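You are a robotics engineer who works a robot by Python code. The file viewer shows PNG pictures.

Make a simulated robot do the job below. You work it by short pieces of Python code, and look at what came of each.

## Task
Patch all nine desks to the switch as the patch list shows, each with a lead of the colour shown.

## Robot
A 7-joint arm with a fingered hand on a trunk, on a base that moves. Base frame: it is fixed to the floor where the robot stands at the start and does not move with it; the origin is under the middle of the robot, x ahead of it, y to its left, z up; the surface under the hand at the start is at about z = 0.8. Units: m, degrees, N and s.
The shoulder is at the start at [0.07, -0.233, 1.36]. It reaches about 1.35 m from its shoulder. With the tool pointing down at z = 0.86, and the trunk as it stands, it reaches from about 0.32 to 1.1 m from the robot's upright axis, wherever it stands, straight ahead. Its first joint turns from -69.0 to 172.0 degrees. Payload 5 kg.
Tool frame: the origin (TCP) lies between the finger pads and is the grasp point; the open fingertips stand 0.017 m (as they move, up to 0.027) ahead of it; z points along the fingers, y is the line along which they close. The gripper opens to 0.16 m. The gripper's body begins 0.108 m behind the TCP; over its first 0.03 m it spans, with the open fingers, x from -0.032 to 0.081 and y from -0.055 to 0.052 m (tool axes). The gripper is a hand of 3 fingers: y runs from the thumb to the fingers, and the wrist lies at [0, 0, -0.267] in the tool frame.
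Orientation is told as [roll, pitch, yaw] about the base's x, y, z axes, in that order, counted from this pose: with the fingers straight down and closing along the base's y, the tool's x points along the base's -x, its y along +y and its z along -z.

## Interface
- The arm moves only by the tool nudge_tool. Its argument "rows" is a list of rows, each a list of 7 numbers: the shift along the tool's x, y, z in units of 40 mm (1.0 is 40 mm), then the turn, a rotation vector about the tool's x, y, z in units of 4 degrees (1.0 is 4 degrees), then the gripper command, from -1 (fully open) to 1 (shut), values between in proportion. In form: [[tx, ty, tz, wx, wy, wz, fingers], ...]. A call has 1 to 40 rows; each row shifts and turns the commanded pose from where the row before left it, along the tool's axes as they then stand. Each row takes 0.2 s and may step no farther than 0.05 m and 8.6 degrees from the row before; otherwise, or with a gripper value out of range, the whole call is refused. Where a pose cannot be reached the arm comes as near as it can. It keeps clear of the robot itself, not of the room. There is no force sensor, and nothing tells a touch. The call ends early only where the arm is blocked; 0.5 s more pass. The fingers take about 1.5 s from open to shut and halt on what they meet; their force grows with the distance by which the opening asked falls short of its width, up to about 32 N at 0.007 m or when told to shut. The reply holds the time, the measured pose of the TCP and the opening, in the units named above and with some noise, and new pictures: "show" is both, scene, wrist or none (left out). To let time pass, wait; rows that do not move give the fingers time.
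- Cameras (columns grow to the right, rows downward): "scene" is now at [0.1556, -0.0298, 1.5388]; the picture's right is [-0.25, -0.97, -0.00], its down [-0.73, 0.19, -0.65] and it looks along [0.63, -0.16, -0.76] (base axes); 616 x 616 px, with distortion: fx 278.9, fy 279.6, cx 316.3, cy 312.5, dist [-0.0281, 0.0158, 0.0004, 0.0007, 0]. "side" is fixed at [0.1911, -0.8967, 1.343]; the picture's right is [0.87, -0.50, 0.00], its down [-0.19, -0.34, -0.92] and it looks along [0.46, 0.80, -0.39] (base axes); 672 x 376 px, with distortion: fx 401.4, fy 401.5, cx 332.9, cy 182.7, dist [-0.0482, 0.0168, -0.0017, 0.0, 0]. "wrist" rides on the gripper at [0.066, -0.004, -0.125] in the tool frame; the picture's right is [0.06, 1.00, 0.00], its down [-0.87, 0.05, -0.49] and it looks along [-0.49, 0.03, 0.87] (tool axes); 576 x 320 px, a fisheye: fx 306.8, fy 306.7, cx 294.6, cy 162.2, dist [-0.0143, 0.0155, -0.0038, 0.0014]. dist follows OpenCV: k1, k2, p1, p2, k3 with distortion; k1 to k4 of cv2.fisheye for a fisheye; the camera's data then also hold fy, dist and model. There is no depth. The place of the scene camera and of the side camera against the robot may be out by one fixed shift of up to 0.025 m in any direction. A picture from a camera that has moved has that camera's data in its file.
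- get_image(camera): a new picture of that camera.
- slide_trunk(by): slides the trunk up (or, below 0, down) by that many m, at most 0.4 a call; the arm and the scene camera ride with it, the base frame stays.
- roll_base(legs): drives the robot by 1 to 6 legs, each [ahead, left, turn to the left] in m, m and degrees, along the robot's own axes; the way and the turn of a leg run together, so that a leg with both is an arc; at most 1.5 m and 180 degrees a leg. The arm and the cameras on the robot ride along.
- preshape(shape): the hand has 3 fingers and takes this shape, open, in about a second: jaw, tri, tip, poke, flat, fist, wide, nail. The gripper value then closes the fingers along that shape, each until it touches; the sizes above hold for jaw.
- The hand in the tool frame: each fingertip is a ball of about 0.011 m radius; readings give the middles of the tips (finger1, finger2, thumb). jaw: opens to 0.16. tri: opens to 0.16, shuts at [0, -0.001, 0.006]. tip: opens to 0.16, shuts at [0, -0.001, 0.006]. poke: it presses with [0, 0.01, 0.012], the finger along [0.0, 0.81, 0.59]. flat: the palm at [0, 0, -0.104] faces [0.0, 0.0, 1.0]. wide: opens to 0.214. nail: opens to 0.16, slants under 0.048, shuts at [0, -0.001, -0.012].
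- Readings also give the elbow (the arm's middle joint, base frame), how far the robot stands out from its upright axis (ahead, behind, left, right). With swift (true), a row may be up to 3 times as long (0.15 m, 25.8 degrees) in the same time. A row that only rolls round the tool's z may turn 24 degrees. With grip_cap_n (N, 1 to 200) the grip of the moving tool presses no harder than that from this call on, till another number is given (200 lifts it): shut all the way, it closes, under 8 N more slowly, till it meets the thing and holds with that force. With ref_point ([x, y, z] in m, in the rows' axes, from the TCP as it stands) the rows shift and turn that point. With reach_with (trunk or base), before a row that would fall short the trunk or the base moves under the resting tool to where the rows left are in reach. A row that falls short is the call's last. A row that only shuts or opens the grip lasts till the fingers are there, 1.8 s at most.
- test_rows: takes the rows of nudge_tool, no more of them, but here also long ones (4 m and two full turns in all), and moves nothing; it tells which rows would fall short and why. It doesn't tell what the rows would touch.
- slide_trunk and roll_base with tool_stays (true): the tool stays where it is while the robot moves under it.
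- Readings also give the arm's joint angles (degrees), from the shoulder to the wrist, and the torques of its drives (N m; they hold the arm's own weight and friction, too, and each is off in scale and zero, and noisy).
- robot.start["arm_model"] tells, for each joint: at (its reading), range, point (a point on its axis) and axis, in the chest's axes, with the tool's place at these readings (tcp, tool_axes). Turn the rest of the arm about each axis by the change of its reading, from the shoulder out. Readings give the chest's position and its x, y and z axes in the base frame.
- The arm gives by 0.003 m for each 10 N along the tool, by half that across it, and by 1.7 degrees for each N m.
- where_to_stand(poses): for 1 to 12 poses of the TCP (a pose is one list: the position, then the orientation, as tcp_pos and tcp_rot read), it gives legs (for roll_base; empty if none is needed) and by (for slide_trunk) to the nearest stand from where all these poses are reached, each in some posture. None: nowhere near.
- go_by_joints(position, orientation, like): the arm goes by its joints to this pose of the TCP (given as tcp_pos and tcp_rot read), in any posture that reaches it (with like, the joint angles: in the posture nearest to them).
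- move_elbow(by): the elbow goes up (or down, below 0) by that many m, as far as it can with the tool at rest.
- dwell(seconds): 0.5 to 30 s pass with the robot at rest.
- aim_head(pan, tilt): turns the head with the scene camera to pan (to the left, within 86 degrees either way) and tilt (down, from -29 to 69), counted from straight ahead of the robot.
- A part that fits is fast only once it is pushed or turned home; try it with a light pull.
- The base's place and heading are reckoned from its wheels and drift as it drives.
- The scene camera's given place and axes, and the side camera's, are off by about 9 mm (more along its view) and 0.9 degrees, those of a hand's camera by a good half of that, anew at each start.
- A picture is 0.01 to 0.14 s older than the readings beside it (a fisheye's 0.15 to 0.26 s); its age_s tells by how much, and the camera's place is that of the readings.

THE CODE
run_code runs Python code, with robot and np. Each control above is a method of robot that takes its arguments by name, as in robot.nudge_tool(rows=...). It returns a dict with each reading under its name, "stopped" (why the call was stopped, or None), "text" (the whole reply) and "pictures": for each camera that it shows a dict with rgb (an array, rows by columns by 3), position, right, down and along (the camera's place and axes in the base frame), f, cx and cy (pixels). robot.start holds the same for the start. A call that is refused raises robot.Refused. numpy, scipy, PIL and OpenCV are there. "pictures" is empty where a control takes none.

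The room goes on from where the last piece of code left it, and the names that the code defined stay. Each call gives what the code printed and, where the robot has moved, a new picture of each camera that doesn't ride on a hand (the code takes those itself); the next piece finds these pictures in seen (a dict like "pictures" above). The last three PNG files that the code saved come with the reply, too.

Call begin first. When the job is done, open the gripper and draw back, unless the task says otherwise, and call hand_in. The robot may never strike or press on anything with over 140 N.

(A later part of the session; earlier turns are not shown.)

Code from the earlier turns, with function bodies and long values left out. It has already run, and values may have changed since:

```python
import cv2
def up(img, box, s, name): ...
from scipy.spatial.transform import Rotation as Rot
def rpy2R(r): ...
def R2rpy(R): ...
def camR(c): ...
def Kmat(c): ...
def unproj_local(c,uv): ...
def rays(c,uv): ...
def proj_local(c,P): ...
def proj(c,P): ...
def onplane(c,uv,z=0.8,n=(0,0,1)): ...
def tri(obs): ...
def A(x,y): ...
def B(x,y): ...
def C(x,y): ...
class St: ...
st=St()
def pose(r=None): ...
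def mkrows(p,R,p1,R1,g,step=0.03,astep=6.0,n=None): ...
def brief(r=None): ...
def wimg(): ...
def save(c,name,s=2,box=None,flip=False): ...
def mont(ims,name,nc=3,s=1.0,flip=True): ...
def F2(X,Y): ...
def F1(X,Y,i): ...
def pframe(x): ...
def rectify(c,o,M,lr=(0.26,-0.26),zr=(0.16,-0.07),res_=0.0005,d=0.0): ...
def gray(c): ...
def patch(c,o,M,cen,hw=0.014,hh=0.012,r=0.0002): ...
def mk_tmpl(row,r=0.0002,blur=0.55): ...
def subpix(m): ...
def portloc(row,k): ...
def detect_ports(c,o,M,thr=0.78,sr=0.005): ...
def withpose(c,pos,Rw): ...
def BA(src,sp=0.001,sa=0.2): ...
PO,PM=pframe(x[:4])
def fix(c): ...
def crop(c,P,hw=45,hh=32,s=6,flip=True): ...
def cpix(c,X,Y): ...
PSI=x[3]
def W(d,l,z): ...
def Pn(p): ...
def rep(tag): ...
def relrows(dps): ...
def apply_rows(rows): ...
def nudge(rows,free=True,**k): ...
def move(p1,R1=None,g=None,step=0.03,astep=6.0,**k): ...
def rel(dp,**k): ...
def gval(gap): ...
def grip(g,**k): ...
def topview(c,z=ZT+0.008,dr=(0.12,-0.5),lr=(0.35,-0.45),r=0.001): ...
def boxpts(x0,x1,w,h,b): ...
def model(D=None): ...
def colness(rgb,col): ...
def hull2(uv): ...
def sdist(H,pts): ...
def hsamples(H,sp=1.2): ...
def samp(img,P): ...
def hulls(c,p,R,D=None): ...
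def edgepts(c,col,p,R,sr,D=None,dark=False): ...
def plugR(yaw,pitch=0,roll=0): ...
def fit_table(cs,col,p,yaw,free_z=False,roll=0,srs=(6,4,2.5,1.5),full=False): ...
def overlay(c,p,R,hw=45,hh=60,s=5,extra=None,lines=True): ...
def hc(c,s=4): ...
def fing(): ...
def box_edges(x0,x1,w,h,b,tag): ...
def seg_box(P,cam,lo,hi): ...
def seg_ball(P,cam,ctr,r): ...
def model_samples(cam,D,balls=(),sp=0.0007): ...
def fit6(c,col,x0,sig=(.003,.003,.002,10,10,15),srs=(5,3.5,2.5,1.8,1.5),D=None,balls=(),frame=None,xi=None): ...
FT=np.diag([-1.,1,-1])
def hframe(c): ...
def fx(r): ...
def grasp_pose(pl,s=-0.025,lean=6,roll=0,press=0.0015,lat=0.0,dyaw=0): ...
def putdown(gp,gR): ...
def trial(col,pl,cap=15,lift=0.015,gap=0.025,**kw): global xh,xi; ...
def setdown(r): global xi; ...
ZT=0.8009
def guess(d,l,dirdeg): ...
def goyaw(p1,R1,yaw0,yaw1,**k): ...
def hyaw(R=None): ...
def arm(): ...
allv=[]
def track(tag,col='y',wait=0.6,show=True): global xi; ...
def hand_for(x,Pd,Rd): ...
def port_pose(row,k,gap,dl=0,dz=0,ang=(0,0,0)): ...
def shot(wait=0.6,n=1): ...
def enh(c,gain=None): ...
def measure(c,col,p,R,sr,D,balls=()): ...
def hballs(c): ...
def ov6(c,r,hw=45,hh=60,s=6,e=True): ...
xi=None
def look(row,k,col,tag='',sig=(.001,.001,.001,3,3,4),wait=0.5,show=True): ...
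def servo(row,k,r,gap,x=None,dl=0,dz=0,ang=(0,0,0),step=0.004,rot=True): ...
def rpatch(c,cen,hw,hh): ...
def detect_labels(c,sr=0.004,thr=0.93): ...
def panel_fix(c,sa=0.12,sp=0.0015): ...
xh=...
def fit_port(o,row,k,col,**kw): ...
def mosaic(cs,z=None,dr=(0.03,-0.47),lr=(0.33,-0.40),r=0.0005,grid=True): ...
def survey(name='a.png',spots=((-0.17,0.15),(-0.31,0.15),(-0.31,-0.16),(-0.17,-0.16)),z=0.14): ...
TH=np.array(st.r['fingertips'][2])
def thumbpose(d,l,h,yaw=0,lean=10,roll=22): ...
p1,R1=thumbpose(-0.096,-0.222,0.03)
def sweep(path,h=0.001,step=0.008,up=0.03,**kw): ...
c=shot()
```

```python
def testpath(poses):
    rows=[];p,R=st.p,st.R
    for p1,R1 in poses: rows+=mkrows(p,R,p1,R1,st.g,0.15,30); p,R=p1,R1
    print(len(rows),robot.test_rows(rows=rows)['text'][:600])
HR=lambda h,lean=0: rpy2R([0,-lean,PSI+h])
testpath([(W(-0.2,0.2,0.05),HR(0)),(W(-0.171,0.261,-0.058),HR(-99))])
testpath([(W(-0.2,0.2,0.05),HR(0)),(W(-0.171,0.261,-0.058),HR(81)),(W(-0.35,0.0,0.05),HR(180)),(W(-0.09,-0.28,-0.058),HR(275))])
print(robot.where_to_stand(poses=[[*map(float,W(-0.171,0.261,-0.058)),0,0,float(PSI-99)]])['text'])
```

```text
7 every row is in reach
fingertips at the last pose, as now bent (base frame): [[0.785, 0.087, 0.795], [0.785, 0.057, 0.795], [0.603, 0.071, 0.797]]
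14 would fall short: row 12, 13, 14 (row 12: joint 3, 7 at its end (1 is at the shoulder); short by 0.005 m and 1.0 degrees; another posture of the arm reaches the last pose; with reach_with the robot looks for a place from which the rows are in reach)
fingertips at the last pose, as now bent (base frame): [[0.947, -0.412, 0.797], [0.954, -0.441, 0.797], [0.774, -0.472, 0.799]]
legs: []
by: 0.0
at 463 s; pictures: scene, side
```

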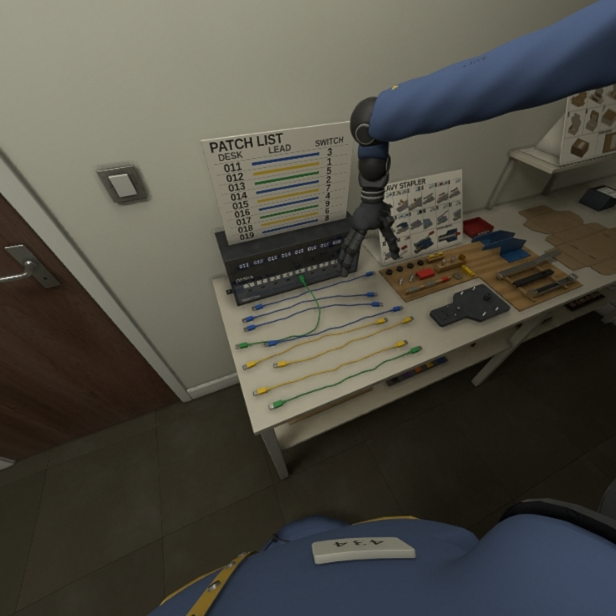

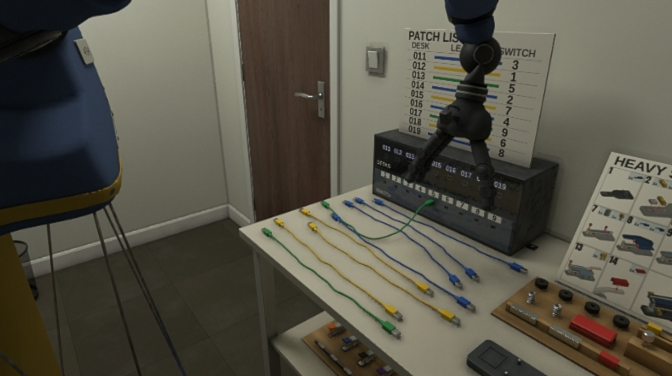

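```python
def unwrap_to(yaw,ref): return ref+((yaw-ref+180)%360-180)
def hover(pl,z=0.06,via=None,**kw):
    gp,gR=grasp_pose(pl,**kw); y1=PSI+kw_head(pl,kw)
    goyaw(gp+[0,0,z],gR,st.yaw if hasattr(st,'yaw') else hyaw(),y1) if abs(y1-hyaw())>1 else move(gp+[0,0,z],gR)
def kw_head(pl,kw): return pl['yaw']-PSI+kw.get('dyaw',0)
st.r=robot.preshape(shape='nail'); grip(gval(0.03))
pl=guess(-0.171,0.261,81)
move(W(-0.2,0.2,0.06),HR(0),step=0.04)
hover(pl,0.06,s=-0.0116,lean=0,dyaw=-180); arm()
gp,gR=grasp_pose(pl,s=-0.0116,lean=0,dyaw=-180); move(gp+[0,0,0.025],gR,g=gval(0.024))
c=shot(); pl=fit_table(c,'g',pl['p'],pl['yaw'],srs=(9,6,4,2.5,1.5)); print(Pn(pl['p']),pl['yaw']-PSI,pl['n'],pl['rms'])
save(c,'a.png',2,flip=True); save(overlay(c,pl['p'],pl['R']),'b.png',1)
```

```text
q [88.3, 14.1, -103.0, 98.7, -77.2, -4.2, 173.9] elbow(panel) [-0.309 -0.13   0.461] tcp(panel) [-0.1711  0.2595 -0.001 ] rpy [0.2, -0.3, -89.4]
[-0.1721  0.2685 -0.0541] 80.82064247069896 102 0.29507621645544085
at 475 s; pictures: scene, side, a.png, b.png
```

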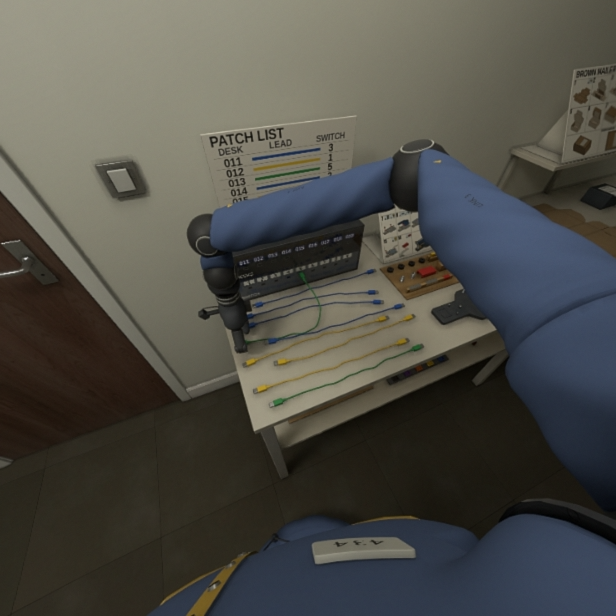

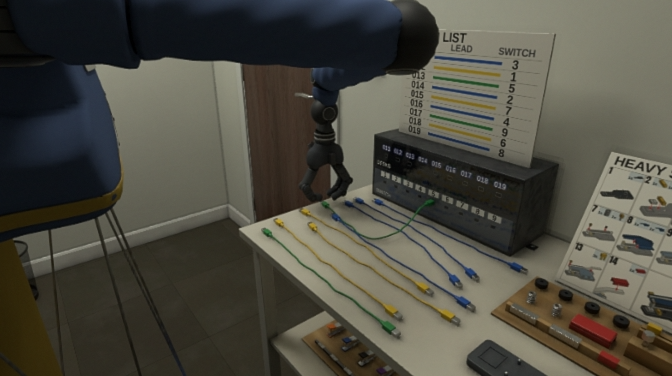

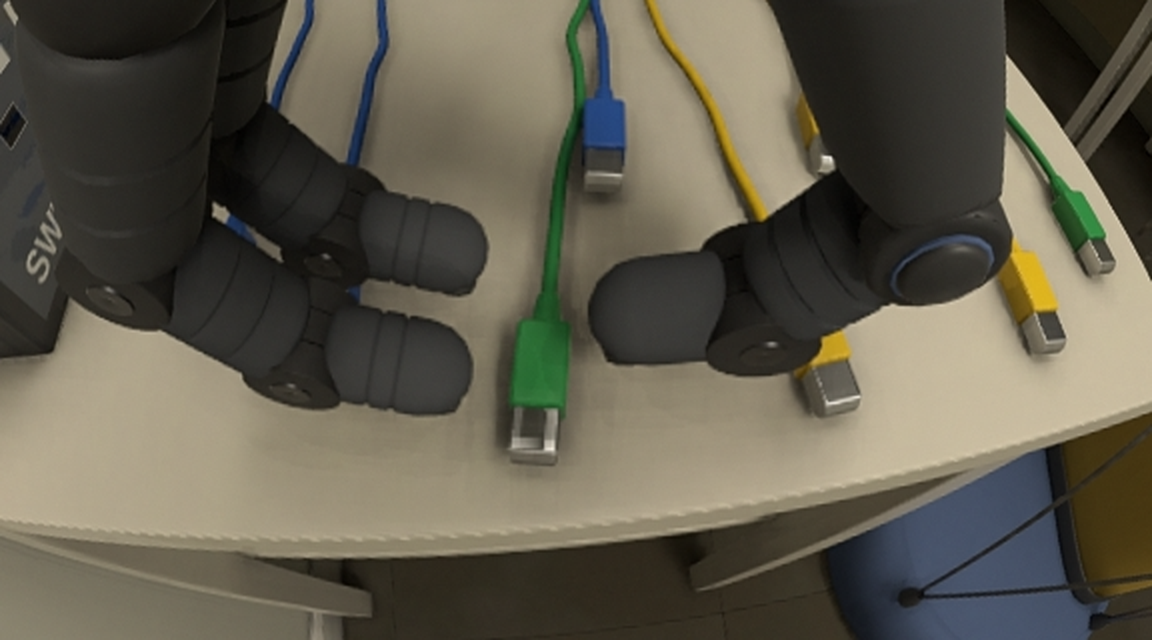

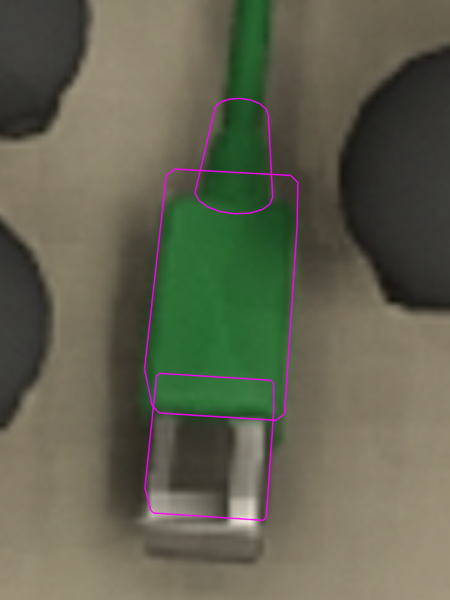

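```python
pl['p']=pl['p']+plugR(pl['yaw'])@[0.0037,0,0]
gp,gR=grasp_pose(pl,s=-0.0116,lean=0,dyaw=-180,press=0.0015)
move(gp+[0,0,0.01],gR); move(gp,gR,step=0.004,free=False); fing()
grip(1.0,grip_cap_n=5,free=False); robot.dwell(seconds=0.6)
move(gp+[0,0,0.015],gR,step=0.004); grip(1.0,grip_cap_n=12); c1=shot(); fing()
if st.r['finger_gap']>0.003:
    move(gp+[0,0,0.06],gR,step=0.012)
    for d,l,z,h in [(-0.25,0.21,0.02,-65),(-0.32,0.10,0.04,-25),(-0.33,-0.02,0.05,5),(-0.28,-0.16,0.04,40),(-0.18,-0.25,0.03,70),(-0.10,-0.28,0.0,92)]:
        move(W(d,l,z),HR(h),step=0.02,astep=6)
    arm()
c=shot(); fing(); mont([c1,c],'a.png',1,1.6)
```

```text
[-1.3 -1.2 -0.1] 0.0234 [[15.3, 22.7, -12.0], [-15.1, 22.1, -11.8], [0.4, -23.9, -12.6]]
[-0.8  0.1  0.6] 0.009 [[15.0, 14.0, -12.7], [-16.0, 13.9, -12.0], [-0.2, -16.9, -14.3]]
q [98.5, 44.3, -123.8, 80.9, -63.3, 9.8, -63.9] elbow(panel) [-0.482 -0.373  0.545] tcp(panel) [-0.0997 -0.2787 -0.0011] rpy [0.0, 0.0, 101.1]
[ 0.1  0.6 -1. ] 0.0087 [[15.0, 14.0, -12.7], [-16.0, 13.9, -12.0], [-0.6, -16.6, -13.0]]
at 494 s; pictures: scene, side, a.png
```

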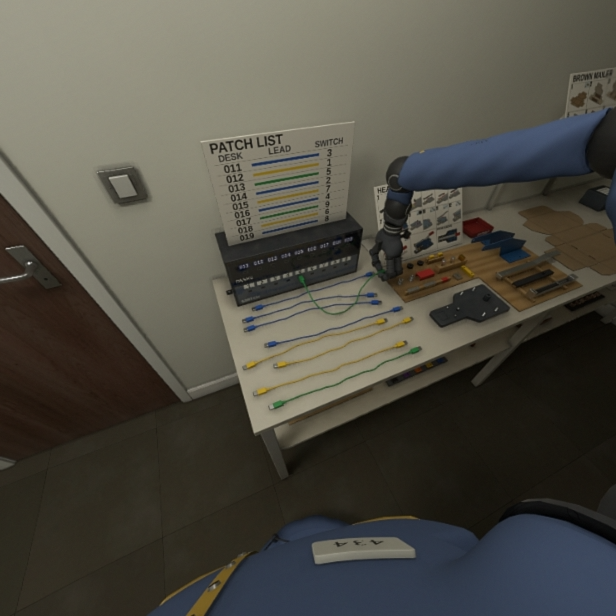

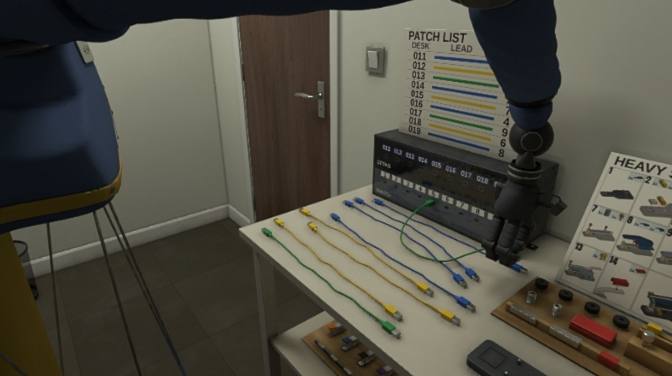

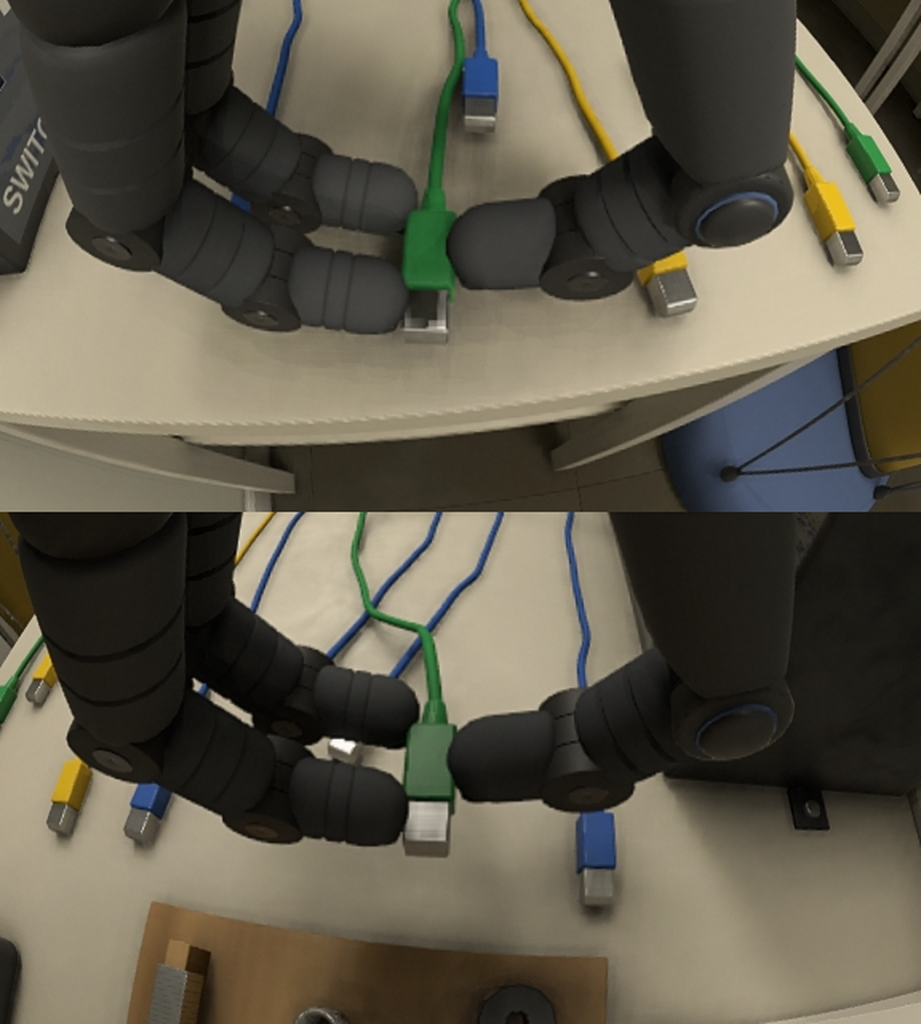

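```python
ZC=ZT-0.0012-PO[2]   # panel z of the tcp when the nails touch the table
move(W(-0.096,-0.28,ZC+0.001),HR(92),step=0.008,free=False); grip(gval(0.026),free=False); move(st.p+[0,0,0.05],step=0.012)
move(W(-0.15,-0.2,0.09),HR(45),astep=8); move(W(-0.15,-0.05,0.10),HR(0),astep=8)
st.r=robot.preshape(shape='jaw'); grip(gval(0.10))
move(*thumbpose(-0.10,0.215,0.10),step=0.04)
sweep([(-0.0935,0.211),(-0.150,0.207)])
sweep([(-0.055,0.209),(-0.092,0.207)],lean=14)
survey(spots=((-0.17,0.15),(-0.17,-0.16)))
```

```text
at 527 s; pictures: scene, side, a.png
```

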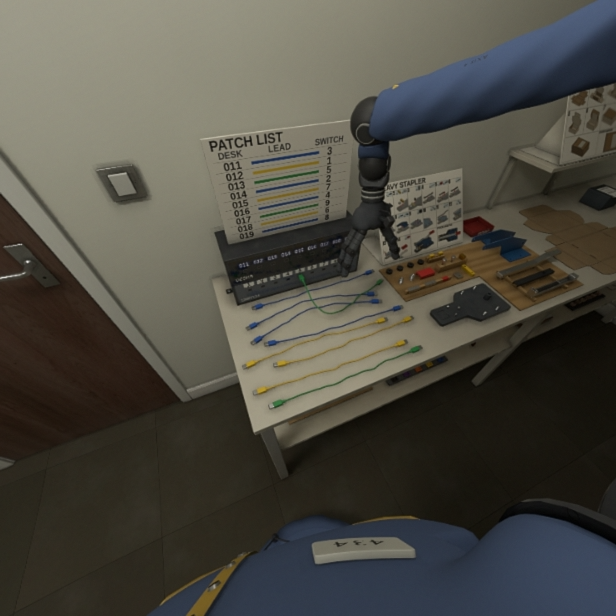

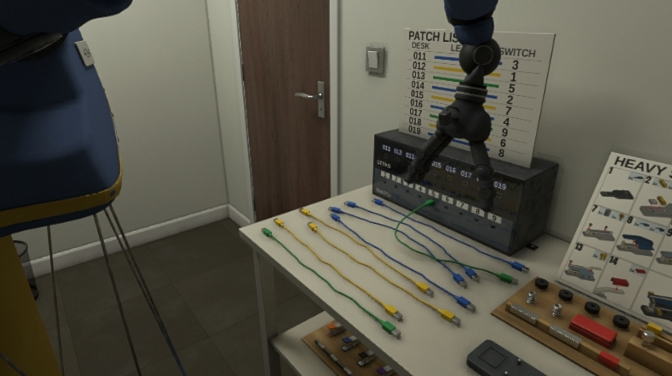

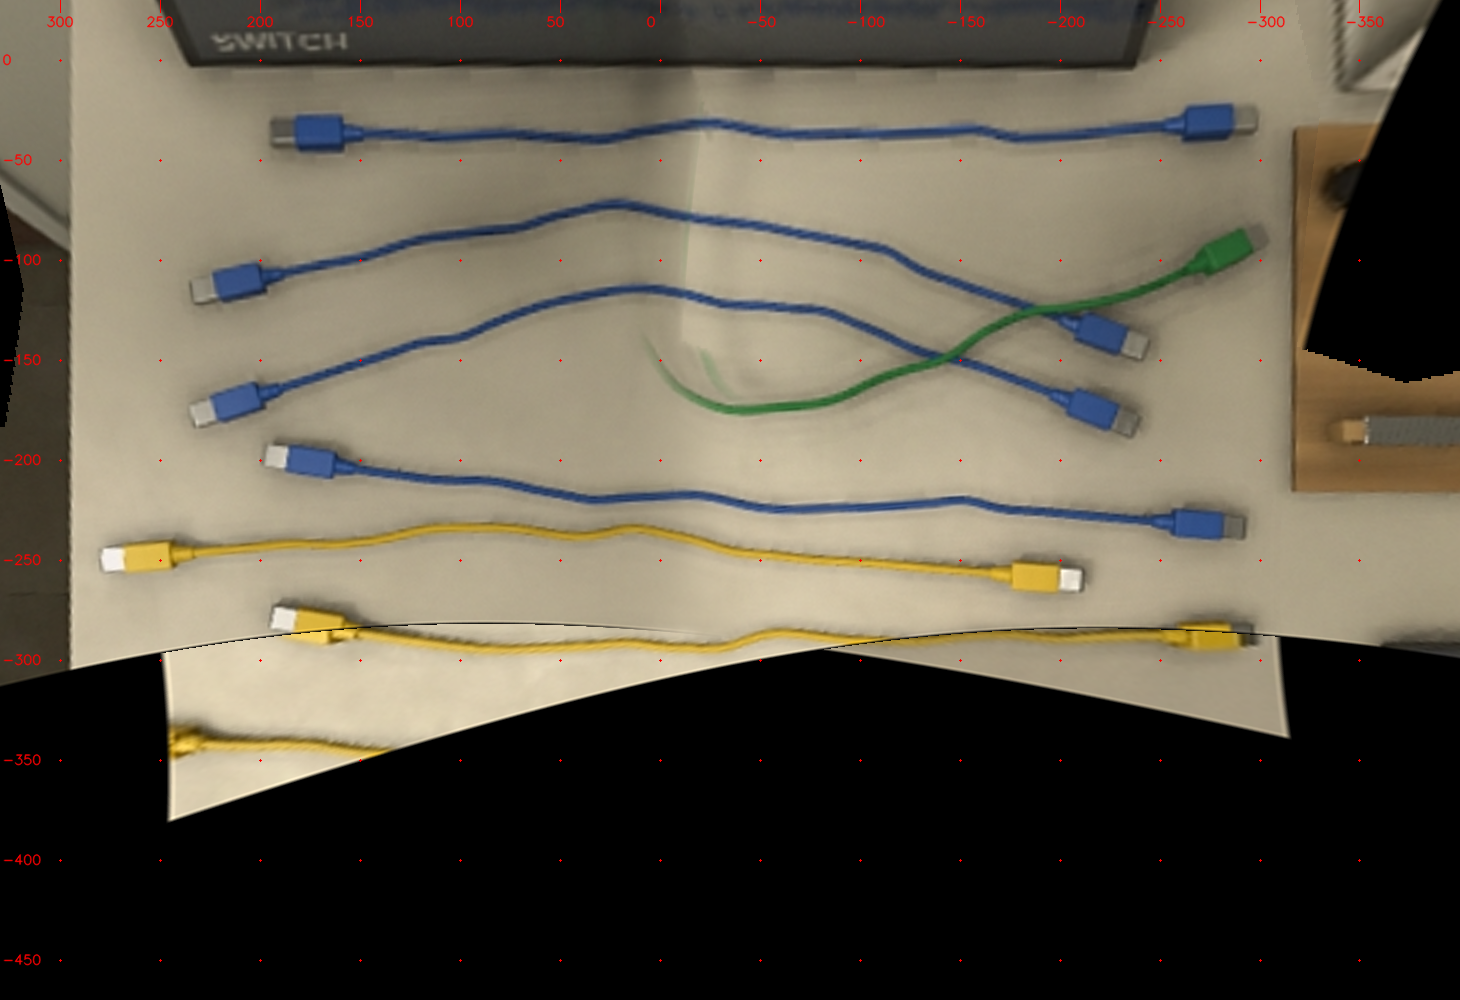

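```python
def approach(pl,col,z=0.06,gap=0.025,**kw):
    gp,gR=grasp_pose(pl,**kw); y0=PSI+st.head; y1=pl['yaw']+kw.get('dyaw',0)
    if abs(y1-y0)>1: goyaw(gp+[0,0,z],gR,y0,y1)
    else: move(gp+[0,0,z],gR)
    st.head=y1-PSI
    move(gp+[0,0,0.025],gR,g=gval(gap),step=0.02)
    c=shot(); q=fit_table(c,col,pl['p'],pl['yaw'],srs=(9,6,4,2.5,1.5))
    print('found',np.round(Pn(q['p']),4),round(q['yaw']-PSI,1),q['n'],round(q['rms'],2)); st.c=c
    return q
st.r=robot.preshape(shape='nail'); grip(gval(0.03)); st.head=0
move(W(-0.17,0.15,0.10),HR(0),step=0.04)
kw=dict(s=-0.023,lean=3.5,roll=-2,press=0.0015)
pl=approach(guess(-0.111,0.211,103),'b',**kw); save(st.c,'b.png',2,flip=True)
out=[]
if pl['rms']<0.3 and pl['n']>80:
    pl,gp,gR,r=trial('b',pl,cap=18,**kw)
mont(out,'a.png',4,1,flip=False)
```

```text
found [-0.1134  0.2243 -0.054 ] 103.0 84 0.19
table [  0.7586   0.0455   0.8064 112.5018   0.0003   0.0008] 85 0.18
[0.7 2.  4.5] 0.0241 [[14.7, 23.4, -11.5], [-14.4, 22.1, -11.5], [0.2, -24.5, -13.3]]
open t 540.8 [22.2   0.33  2.38] ypr [-0.3  4.9  1.4] n 148 rms 0.19 gap 0.0241 [ 23.4 -11.5  22.1 -11.5 -24.5 -13.3]
shut t 542.8 [19.68  0.1  10.13] ypr [2.7 5.2 5.1] n 77 rms 0.33 gap 0.0071 [  6.4 -11.8  16.3 -10.9 -19.1 -12.8]
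lift t 544.7 [25.65 -0.14  3.94] ypr [ 5.3  1.6 -5.8] n 109 rms 0.22 gap 0.0064 [  6.4 -12.   16.3 -10.9 -19.1 -12.8]
firm t 547.4 [26.83 -0.37  2.78] ypr [ 2.5 -0.6 -6. ] n 91 rms 0.19 gap 0.0047 [  6.4 -12.   15.4 -11.7 -16.8 -12.6]
at 547 s; pictures: scene, side, b.png, a.png
```

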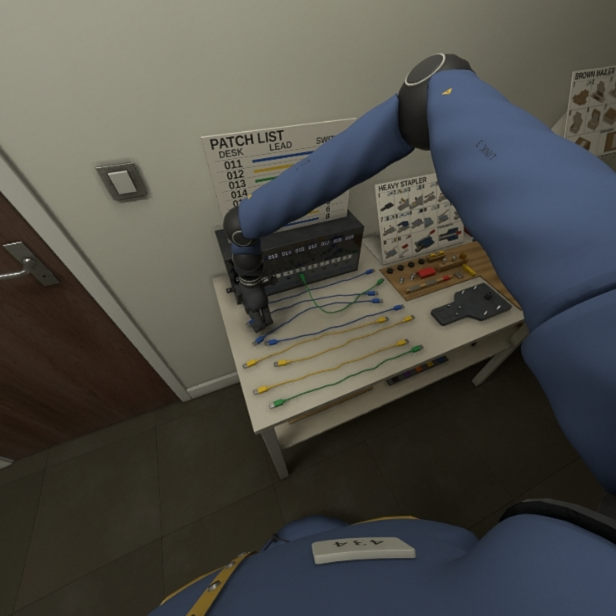

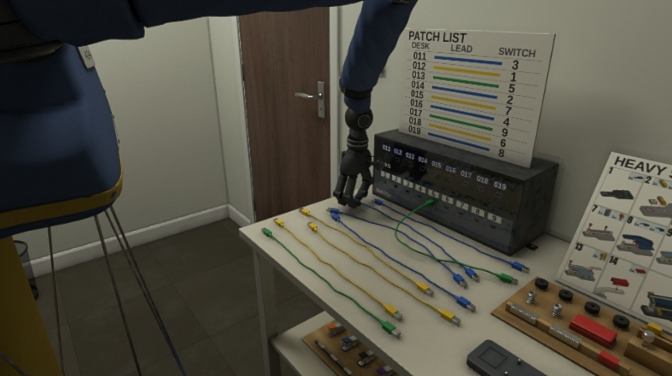

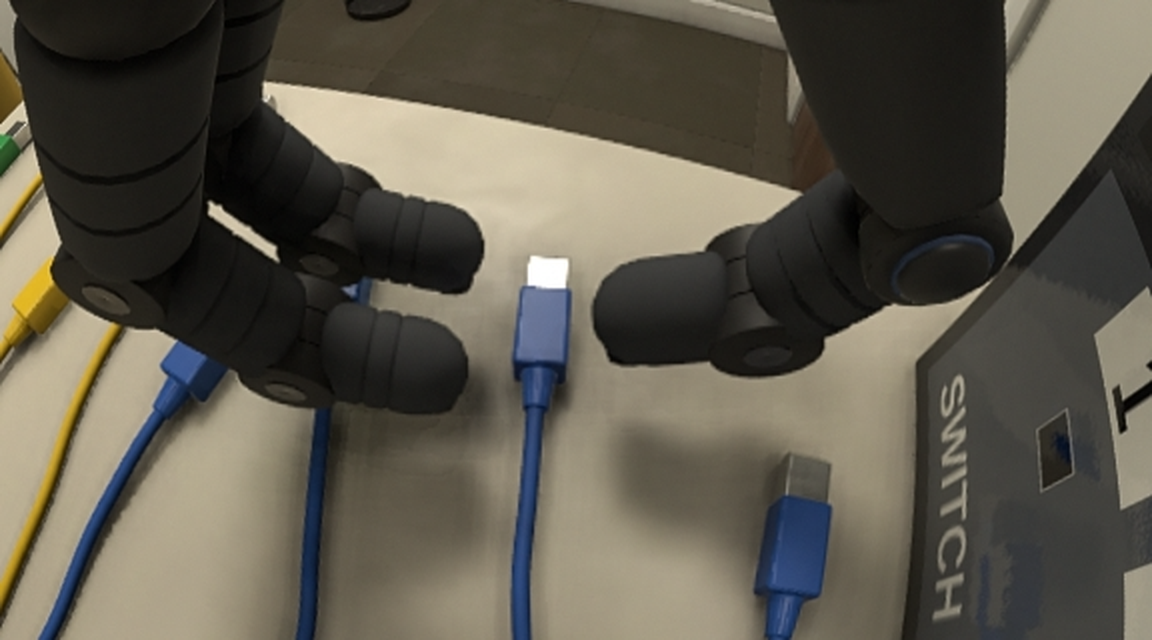

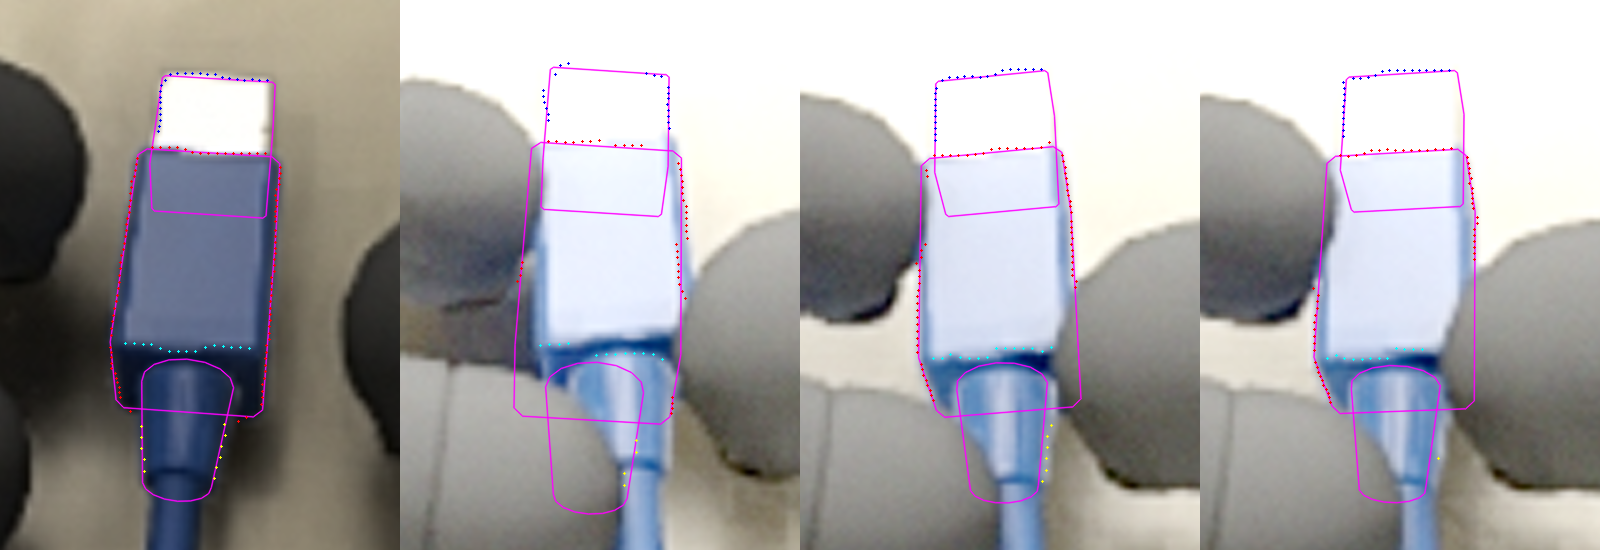

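```python
def ov6(c,r,hw=45,hh=60,s=6,e=True):
    p,R=r['p'],r['R']; u,v=proj(c,p+R@[-0.011,0,0])[0]
    d=dict(c)
    if e and np.percentile(gray(c)[130:215,280:330],90)<90: d['rgb']=enh(c)
    im=np.ascontiguousarray(overlay(d,p,R,hw,hh,s)[::-1,::-1])
    for q,k in zip(r['q'],r['K']): cv2.circle(im,tuple(int(a) for a in np.round((q-[u-hw,v-hh])*s)),1,[(255,0,0),(0,255,255),(0,0,255),(255,255,0)][k],-1)
    return im[::-1,::-1]
def refit(c,col,x0,sig=(.003,.003,.003,10,10,15)):
    """multi-start in-hand fit"""
    best=None
    for dy,dr in ((0,0),(6,0),(-5,0),(0,-10),(5,-10)):
        x1=np.array(x0,float)+[0,0,0,dy,0,dr]
        r=fit6(c,col,x0,xi=x1,balls=hballs(c),frame=hframe(c),srs=(4,2.5,1.8,1.5),sig=sig)
        if r is None: continue
        r['score']=np.sum(np.exp(-0.5*(r['res']/0.35)**2))
        if best is None or r['score']>best['score']: best=r
    return best
def track(tag,col='y',wait=0.6,show=True):
    global xi
    c=shot(wait); allv.append(c); r=refit(c,col,xh)
    if r is None: print(tag,'no fit'); out.append(overlay(c,c['tcp']+c['R']@FT@[.024,0,.003],c['R']@FT,40,55,5,lines=False)); return c,r
    print(tag,'t',c['t'],fx(r),'gap',st.r['finger_gap'],np.round(c['tips'][:,1:]*1000,1).ravel())
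    if show: out.append(ov6(c,r,40,55,5))
    return c,r
def trial(col,pl,cap=18,lift=0.015,gap=0.024,**kw):
    global xi,xh
    gp,gR=grasp_pose(pl,**kw)
    move(gp+[0,0,0.012],gR,g=gval(gap)); c=shot(); pl=fit_table(c,col,pl['p'],pl['yaw'],srs=(5,3,2,1.5)); gp,gR=grasp_pose(pl,**kw)
    move(gp,gR,step=0.004,free=False); c=shot(); fing()
    o,F=hframe(c); xh=np.r_[F.T@(pl['p']-o),Rot.from_matrix(F.T@pl['R']).as_euler('xyz',degrees=True)[::-1]]
    r=fit6(c,col,xh,balls=hballs(c),frame=hframe(c),srs=(3,2,1.5),sig=(.002,.002,.002,1,1,1)); print('open',fx(r)); xh=r['x']+[0.001,-0.001,0,0,0,-4]
    grip(1.0,grip_cap_n=5,free=False); robot.dwell(seconds=0.8)
    move(gp+[0,0,lift],gR,step=0.004); track('lift',col)
    grip(1.0,grip_cap_n=cap); c,r=track('firm',col,1.5)
    if r is not None: xh=r['x'].copy()
    return pl,gp,gR,r
rel((0.008,0,0)); pl=setdown(r); c=shot(); pl=fit_table(c,'b',pl['p'],pl['yaw']); print(Pn(pl['p']),pl['yaw']-PSI)
out=[]
pl,gp,gR,r=trial('b',pl,s=-0.022,lean=5,roll=-2,press=0.002)
mont(out,'a.png',4,1,flip=False)
```

```text
[-0.1008  0.2257 -0.054 ] 102.00610669424847
[-1.1  0.6  2.6] 0.0248 [[15.4, 22.4, -12.9], [-15.5, 23.1, -11.9], [0.0, -24.3, -13.4]]
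open [20.75  0.02  4.58] ypr [0.1 5.7 0.6] n 148 rms 0.17
lift t 557.7 [28.95 -1.12 -3.06] ypr [-6.3 -2.  -3.2] n 95 rms 0.26 gap 0.0084 [ 12.6 -12.   14.9 -12.1 -16.9 -13.6]
firm t 559.8 [23.05 -2.4   4.19] ypr [-6.1  3.1 -6.1] n 87 rms 0.28 gap 0.0062 [ 11.1 -11.9  14.  -12.5 -16.1 -14.2]
at 560 s; pictures: scene, side, a.png
```

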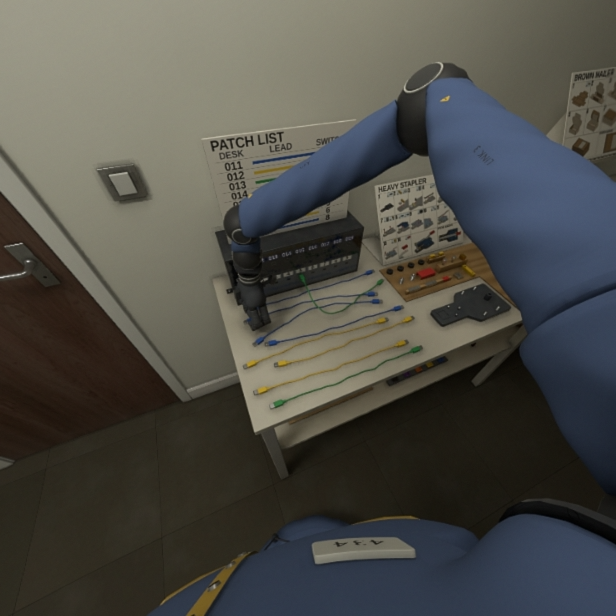

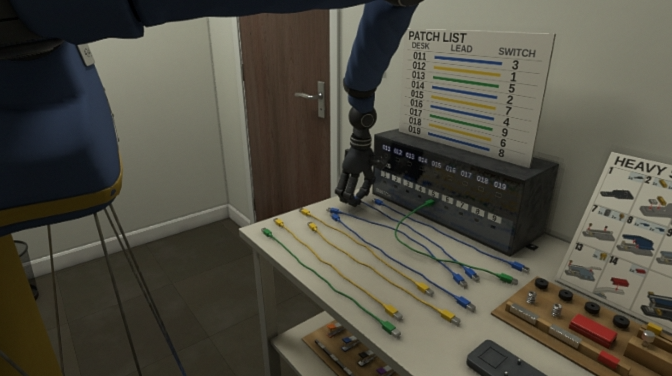

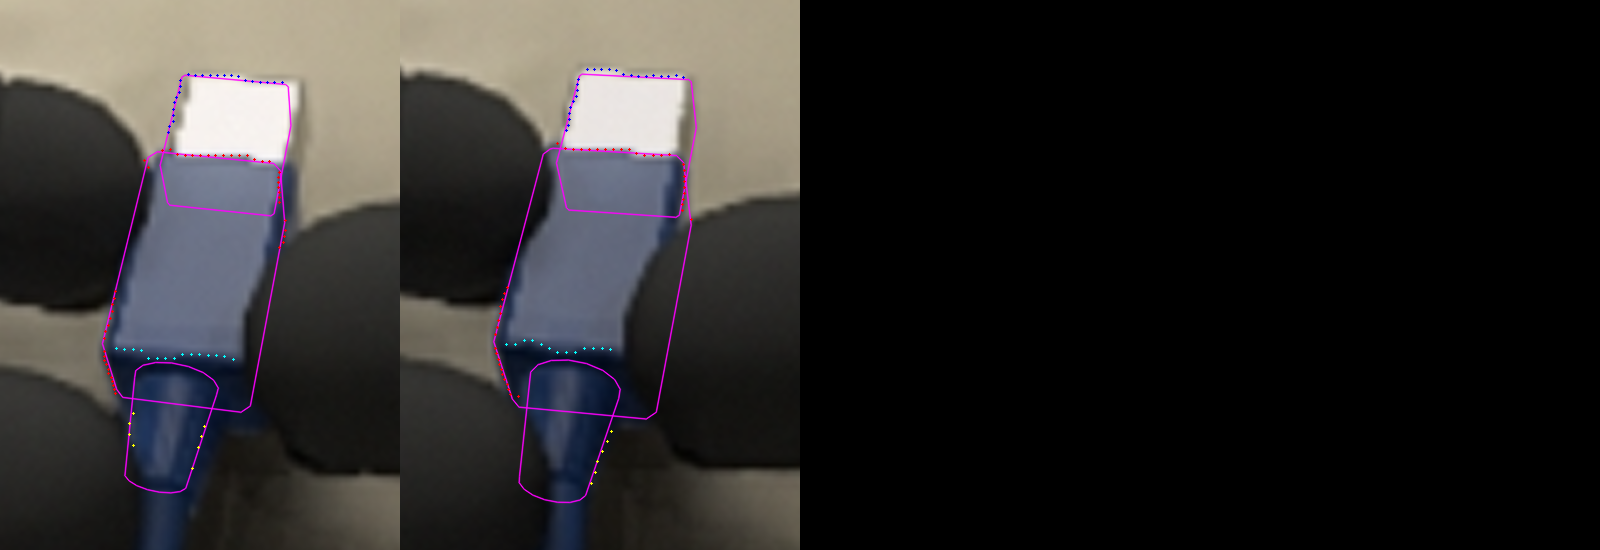

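```python
move(st.p+[0,0,0.045],step=0.012)
move(W(-0.11,0.13,0.02),HR(50,4),step=0.015,astep=5)
p1,R1=hand_for(xh,*port_pose(0,4,0.06,dz=0.01)); move(p1,R1,step=0.015,astep=5); st.head=0
out=[]; c,r=track('carried','b'); 
p1,R1=hand_for(xh,*port_pose(0,4,0.025,ang=(0,-1,-2))); move(p1,R1,step=0.01,astep=4); arm()
c,r=track('pre','b')
mont(out,'b.png',2,1,flip=False); save(enh(c),'a.png',2,flip=True)
```

```text
carried t 566.7 [23.43 -2.2   4.77] ypr [-5.7 -1.  -4. ] n 88 rms 0.25 gap 0.0061 [ 11.1 -11.9  14.  -12.5 -16.1 -14.2]
q [94.2, 28.0, -115.1, 90.2, -60.8, 2.1, 46.9] elbow(panel) [-0.369 -0.257  0.522] tcp(panel) [-0.06    0.0476 -0.0066] rpy [3.6, -4.9, 15.4]
pre t 568.6 [22.64 -2.29  5.72] ypr [-5.5  0.4 -2.4] n 83 rms 0.13 gap 0.0061 [ 11.1 -11.9  14.  -12.5 -16.1 -14.2]
at 569 s; pictures: scene, side, b.png, a.png
```

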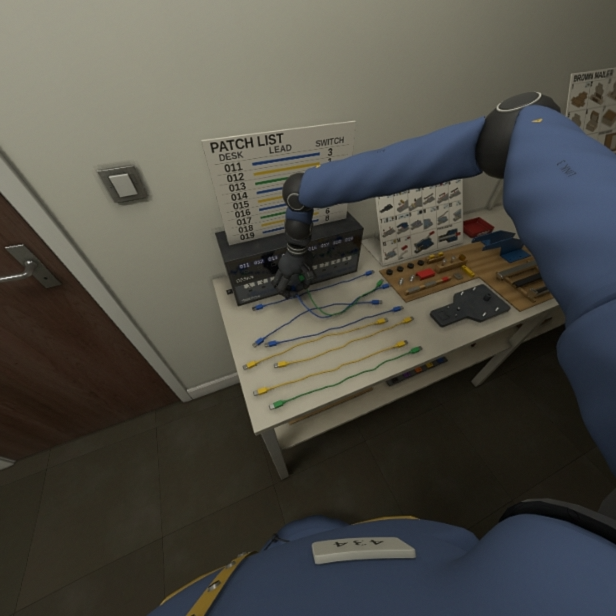

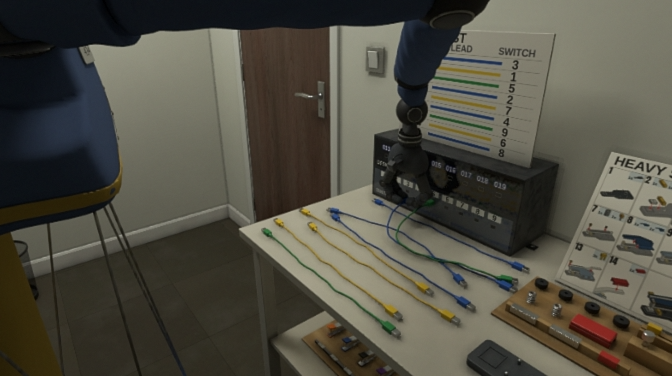

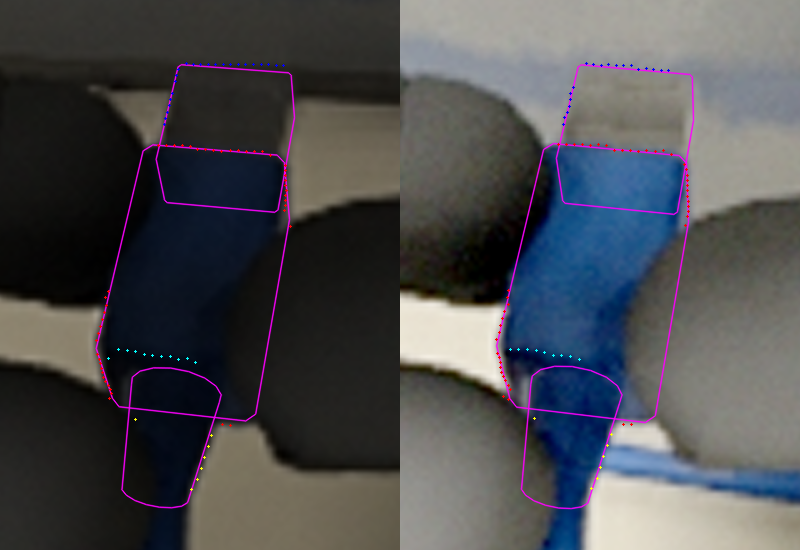

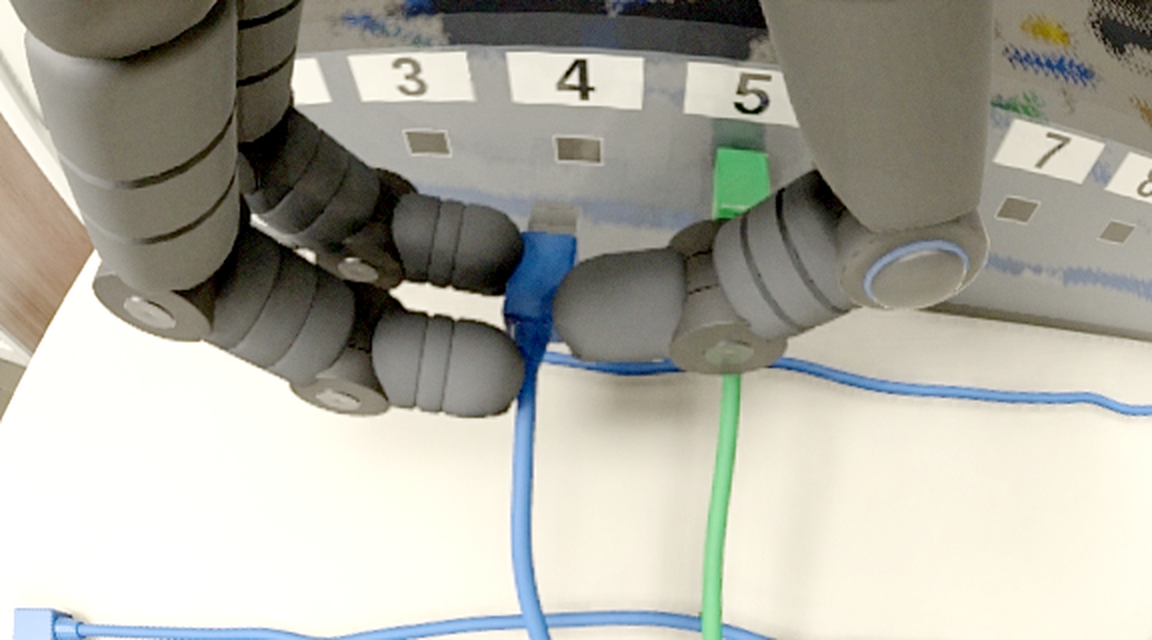

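```python
xh=np.array([0.0229,-0.0023,0.0053,-5.6,0.5,-3.2]); out=[]
AN=(0,-2,-2)
r=look(0,4,'b','25'); servo(0,4,r,0.008,ang=AN)
r=look(0,4,'b','8'); xh=0.5*(xh+r['x']); servo(0,4,r,0.003,ang=AN)
r=look(0,4,'b','3'); xh=0.7*xh+0.3*r['x']; servo(0,4,r,0.0008,rot=False)
r=look(0,4,'b','1'); print('    tq',st.r['joint torques'],np.round(np.array(st.r['fingertips'])*1000,1).tolist())
mont(out,'a.png',5,1,flip=False); save(enh(r['o']),'b.png',2,flip=True)
```

```text
25 tip [-25.89   1.27   2.87] (ref [-26.01   1.08   2.78] ) ang [ 0.7 -4.6  1.1] | hand [23.04 -2.18  5.25] ypr [-5.3 -0.  -2.9] n 84 rms 0.21 | lag [-0.8  0.5  0.8] nd 23 gap 0.0061
8 tip [-8.02 -1.11  0.31] (ref [-7.9  -1.05  0.43] ) ang [-0.5 -1.7 -2.4] | hand [22.77 -2.31  5.22] ypr [-5.8  0.6 -3.5] n 88 rms 0.16 | lag [-0.8 -0.3  1.4] nd 15 gap 0.0053
3 tip [-3.87 -0.13  0.54] (ref [-3.88  0.1   0.35] ) ang [-0.4 -2.7 -3.8] | hand [22.84 -2.43  5.29] ypr [-6.2 -0.2 -5.1] n 82 rms 0.20 | lag [-1.6 -0.3  1.7] nd 15 gap 0.0052
1 tip [-0.62  0.32 -0.32] (ref [-2.16 -0.29  0.94] ) ang [-0.6 -4.6 -2.3] | hand [24.38 -1.87  3.41] ypr [-6.  -2.  -3.4] n 87 rms 0.17 | lag [-3.  -0.3  2.6] nd 11 gap 0.0048
    tq [68.34, 1.93, 13.94, -6.21, 2.47, -1.58, -0.21] [[14.6, 11.1, -11.9], [-15.4, 12.7, -11.1], [0.5, -15.8, -13.5]]
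at 576 s; pictures: scene, side, a.png, b.png
```

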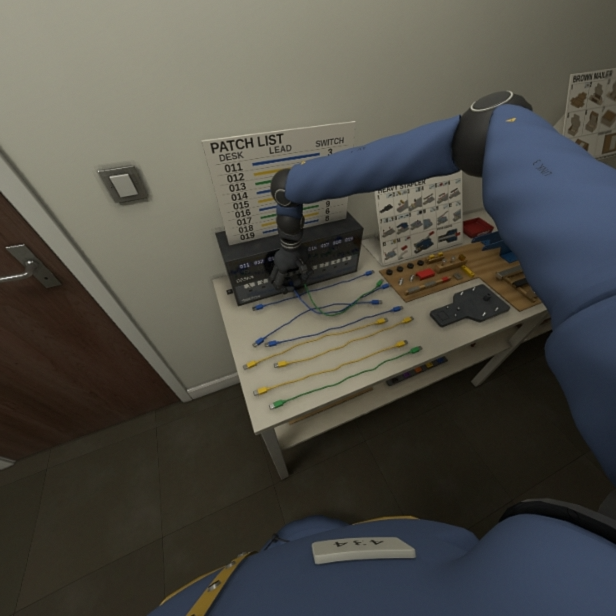

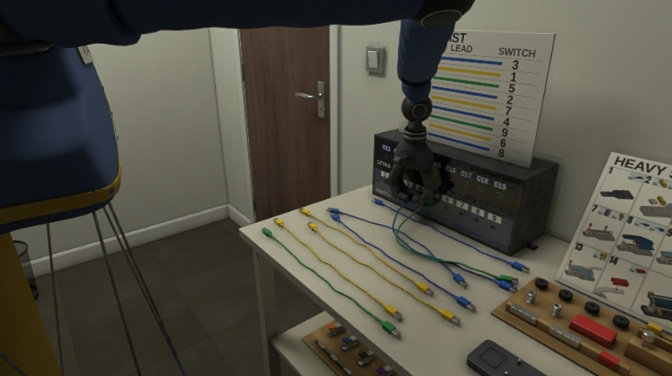

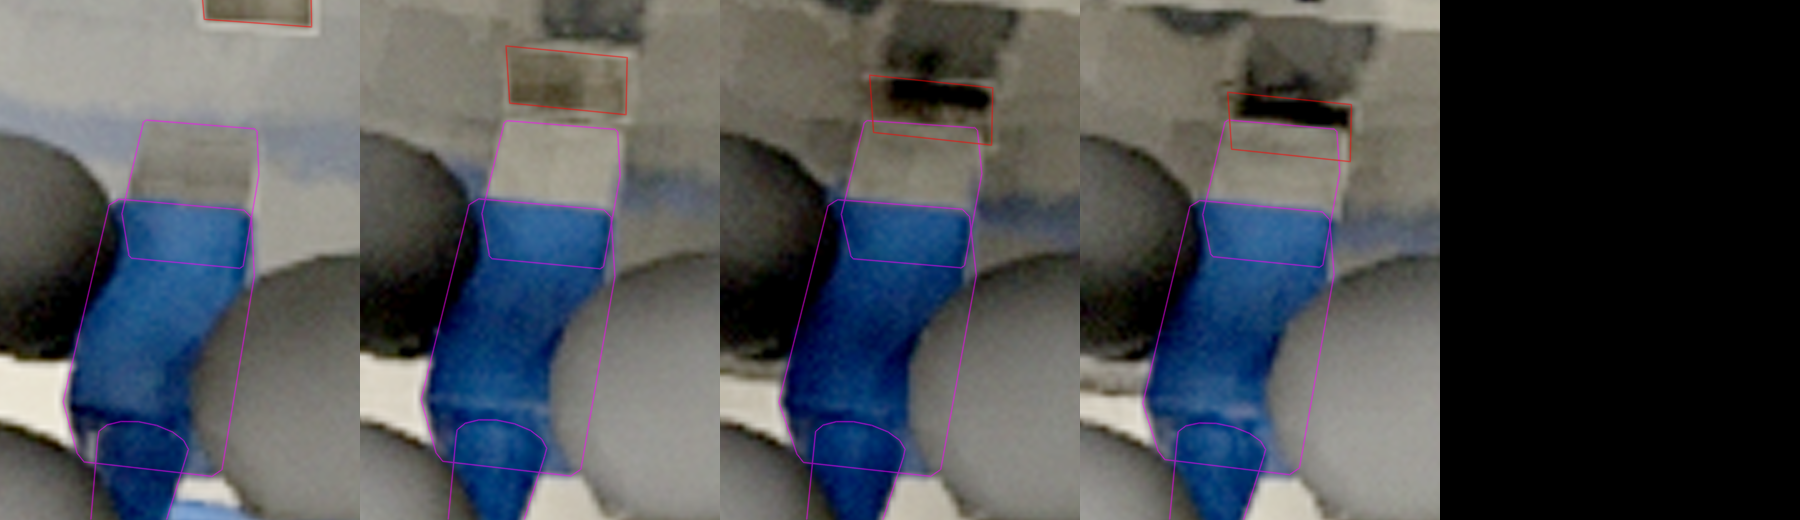

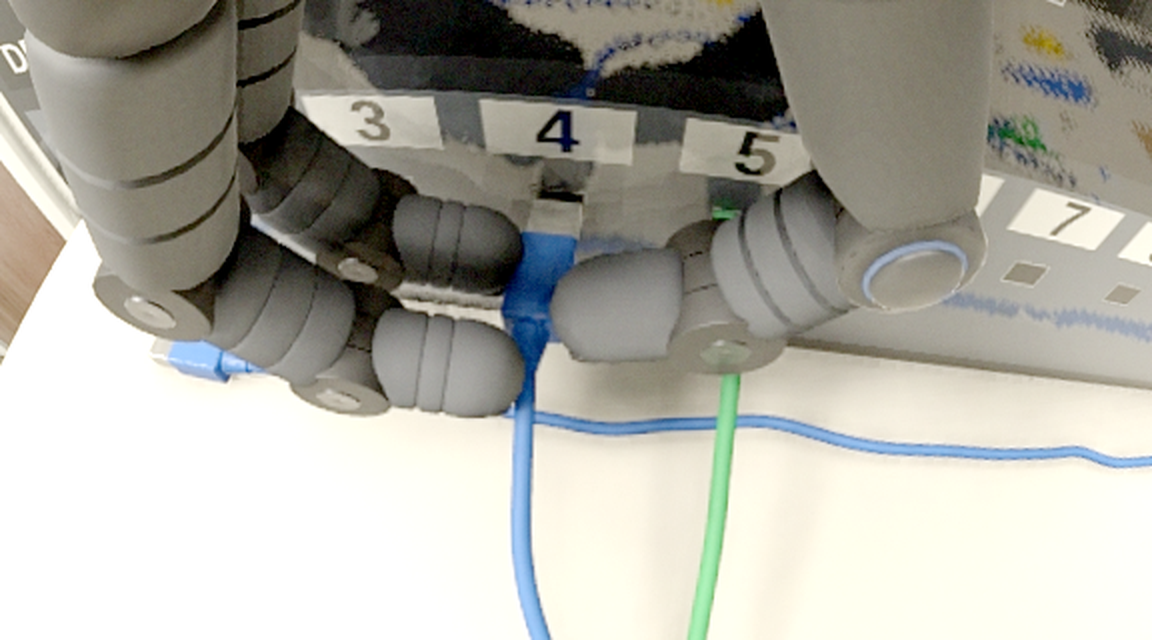

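```python
rel((-0.03,0,0.002),step=0.006); rel((-0.03,0,0.01),step=0.01)
move(W(-0.11,0.13,0.02),HR(50,4),step=0.015,astep=5)
move(W(-0.095,0.20,-0.04),HR(104,2),step=0.015,astep=5); st.head=104
out=[]; c,r=track('back','b')
pl=setdown(r); c=shot(); pl=fit_table(c,'b',pl['p'],pl['yaw'],srs=(9,6,4,2.5,1.5)); print(Pn(pl['p']),pl['yaw']-PSI); save(c,'b.png',2,flip=True)
pl,gp,gR,r=trial('b',pl,s=-0.023,lean=4,roll=-8,press=-0.001)
mont(out,'a.png',4,1,flip=False)
```

```text
back t 586.9 [23.15 -2.66  4.88] ypr [-7.2  0.4 -3.9] n 86 rms 0.27 gap 0.0047 [ 11.1 -11.9  12.7 -11.1 -15.8 -13.5]
[-0.0938  0.2233 -0.0541] 92.7615460549874
[-1.2  0.7  1.4] 0.0232 [[15.0, 22.0, -12.2], [-14.8, 23.3, -11.0], [0.9, -22.6, -12.6]]
open [21.19  0.55  2.9 ] ypr [-0.   5.2  7.4] n 156 rms 0.20
lift t 597.6 [21.33 -2.77  4.82] ypr [-7.   1.9  0.2] n 93 rms 0.29 gap 0.0067 [ 11.7 -12.1  14.6 -12.3 -16.5 -13.1]
firm t 599.8 [22.69 -2.48  3.03] ypr [-7.   1.4  0.2] n 92 rms 0.21 gap 0.0054 [ 11.7 -12.1  14.6 -12.3 -16.5 -13.1]
at 600 s; pictures: scene, side, b.png, a.png
```

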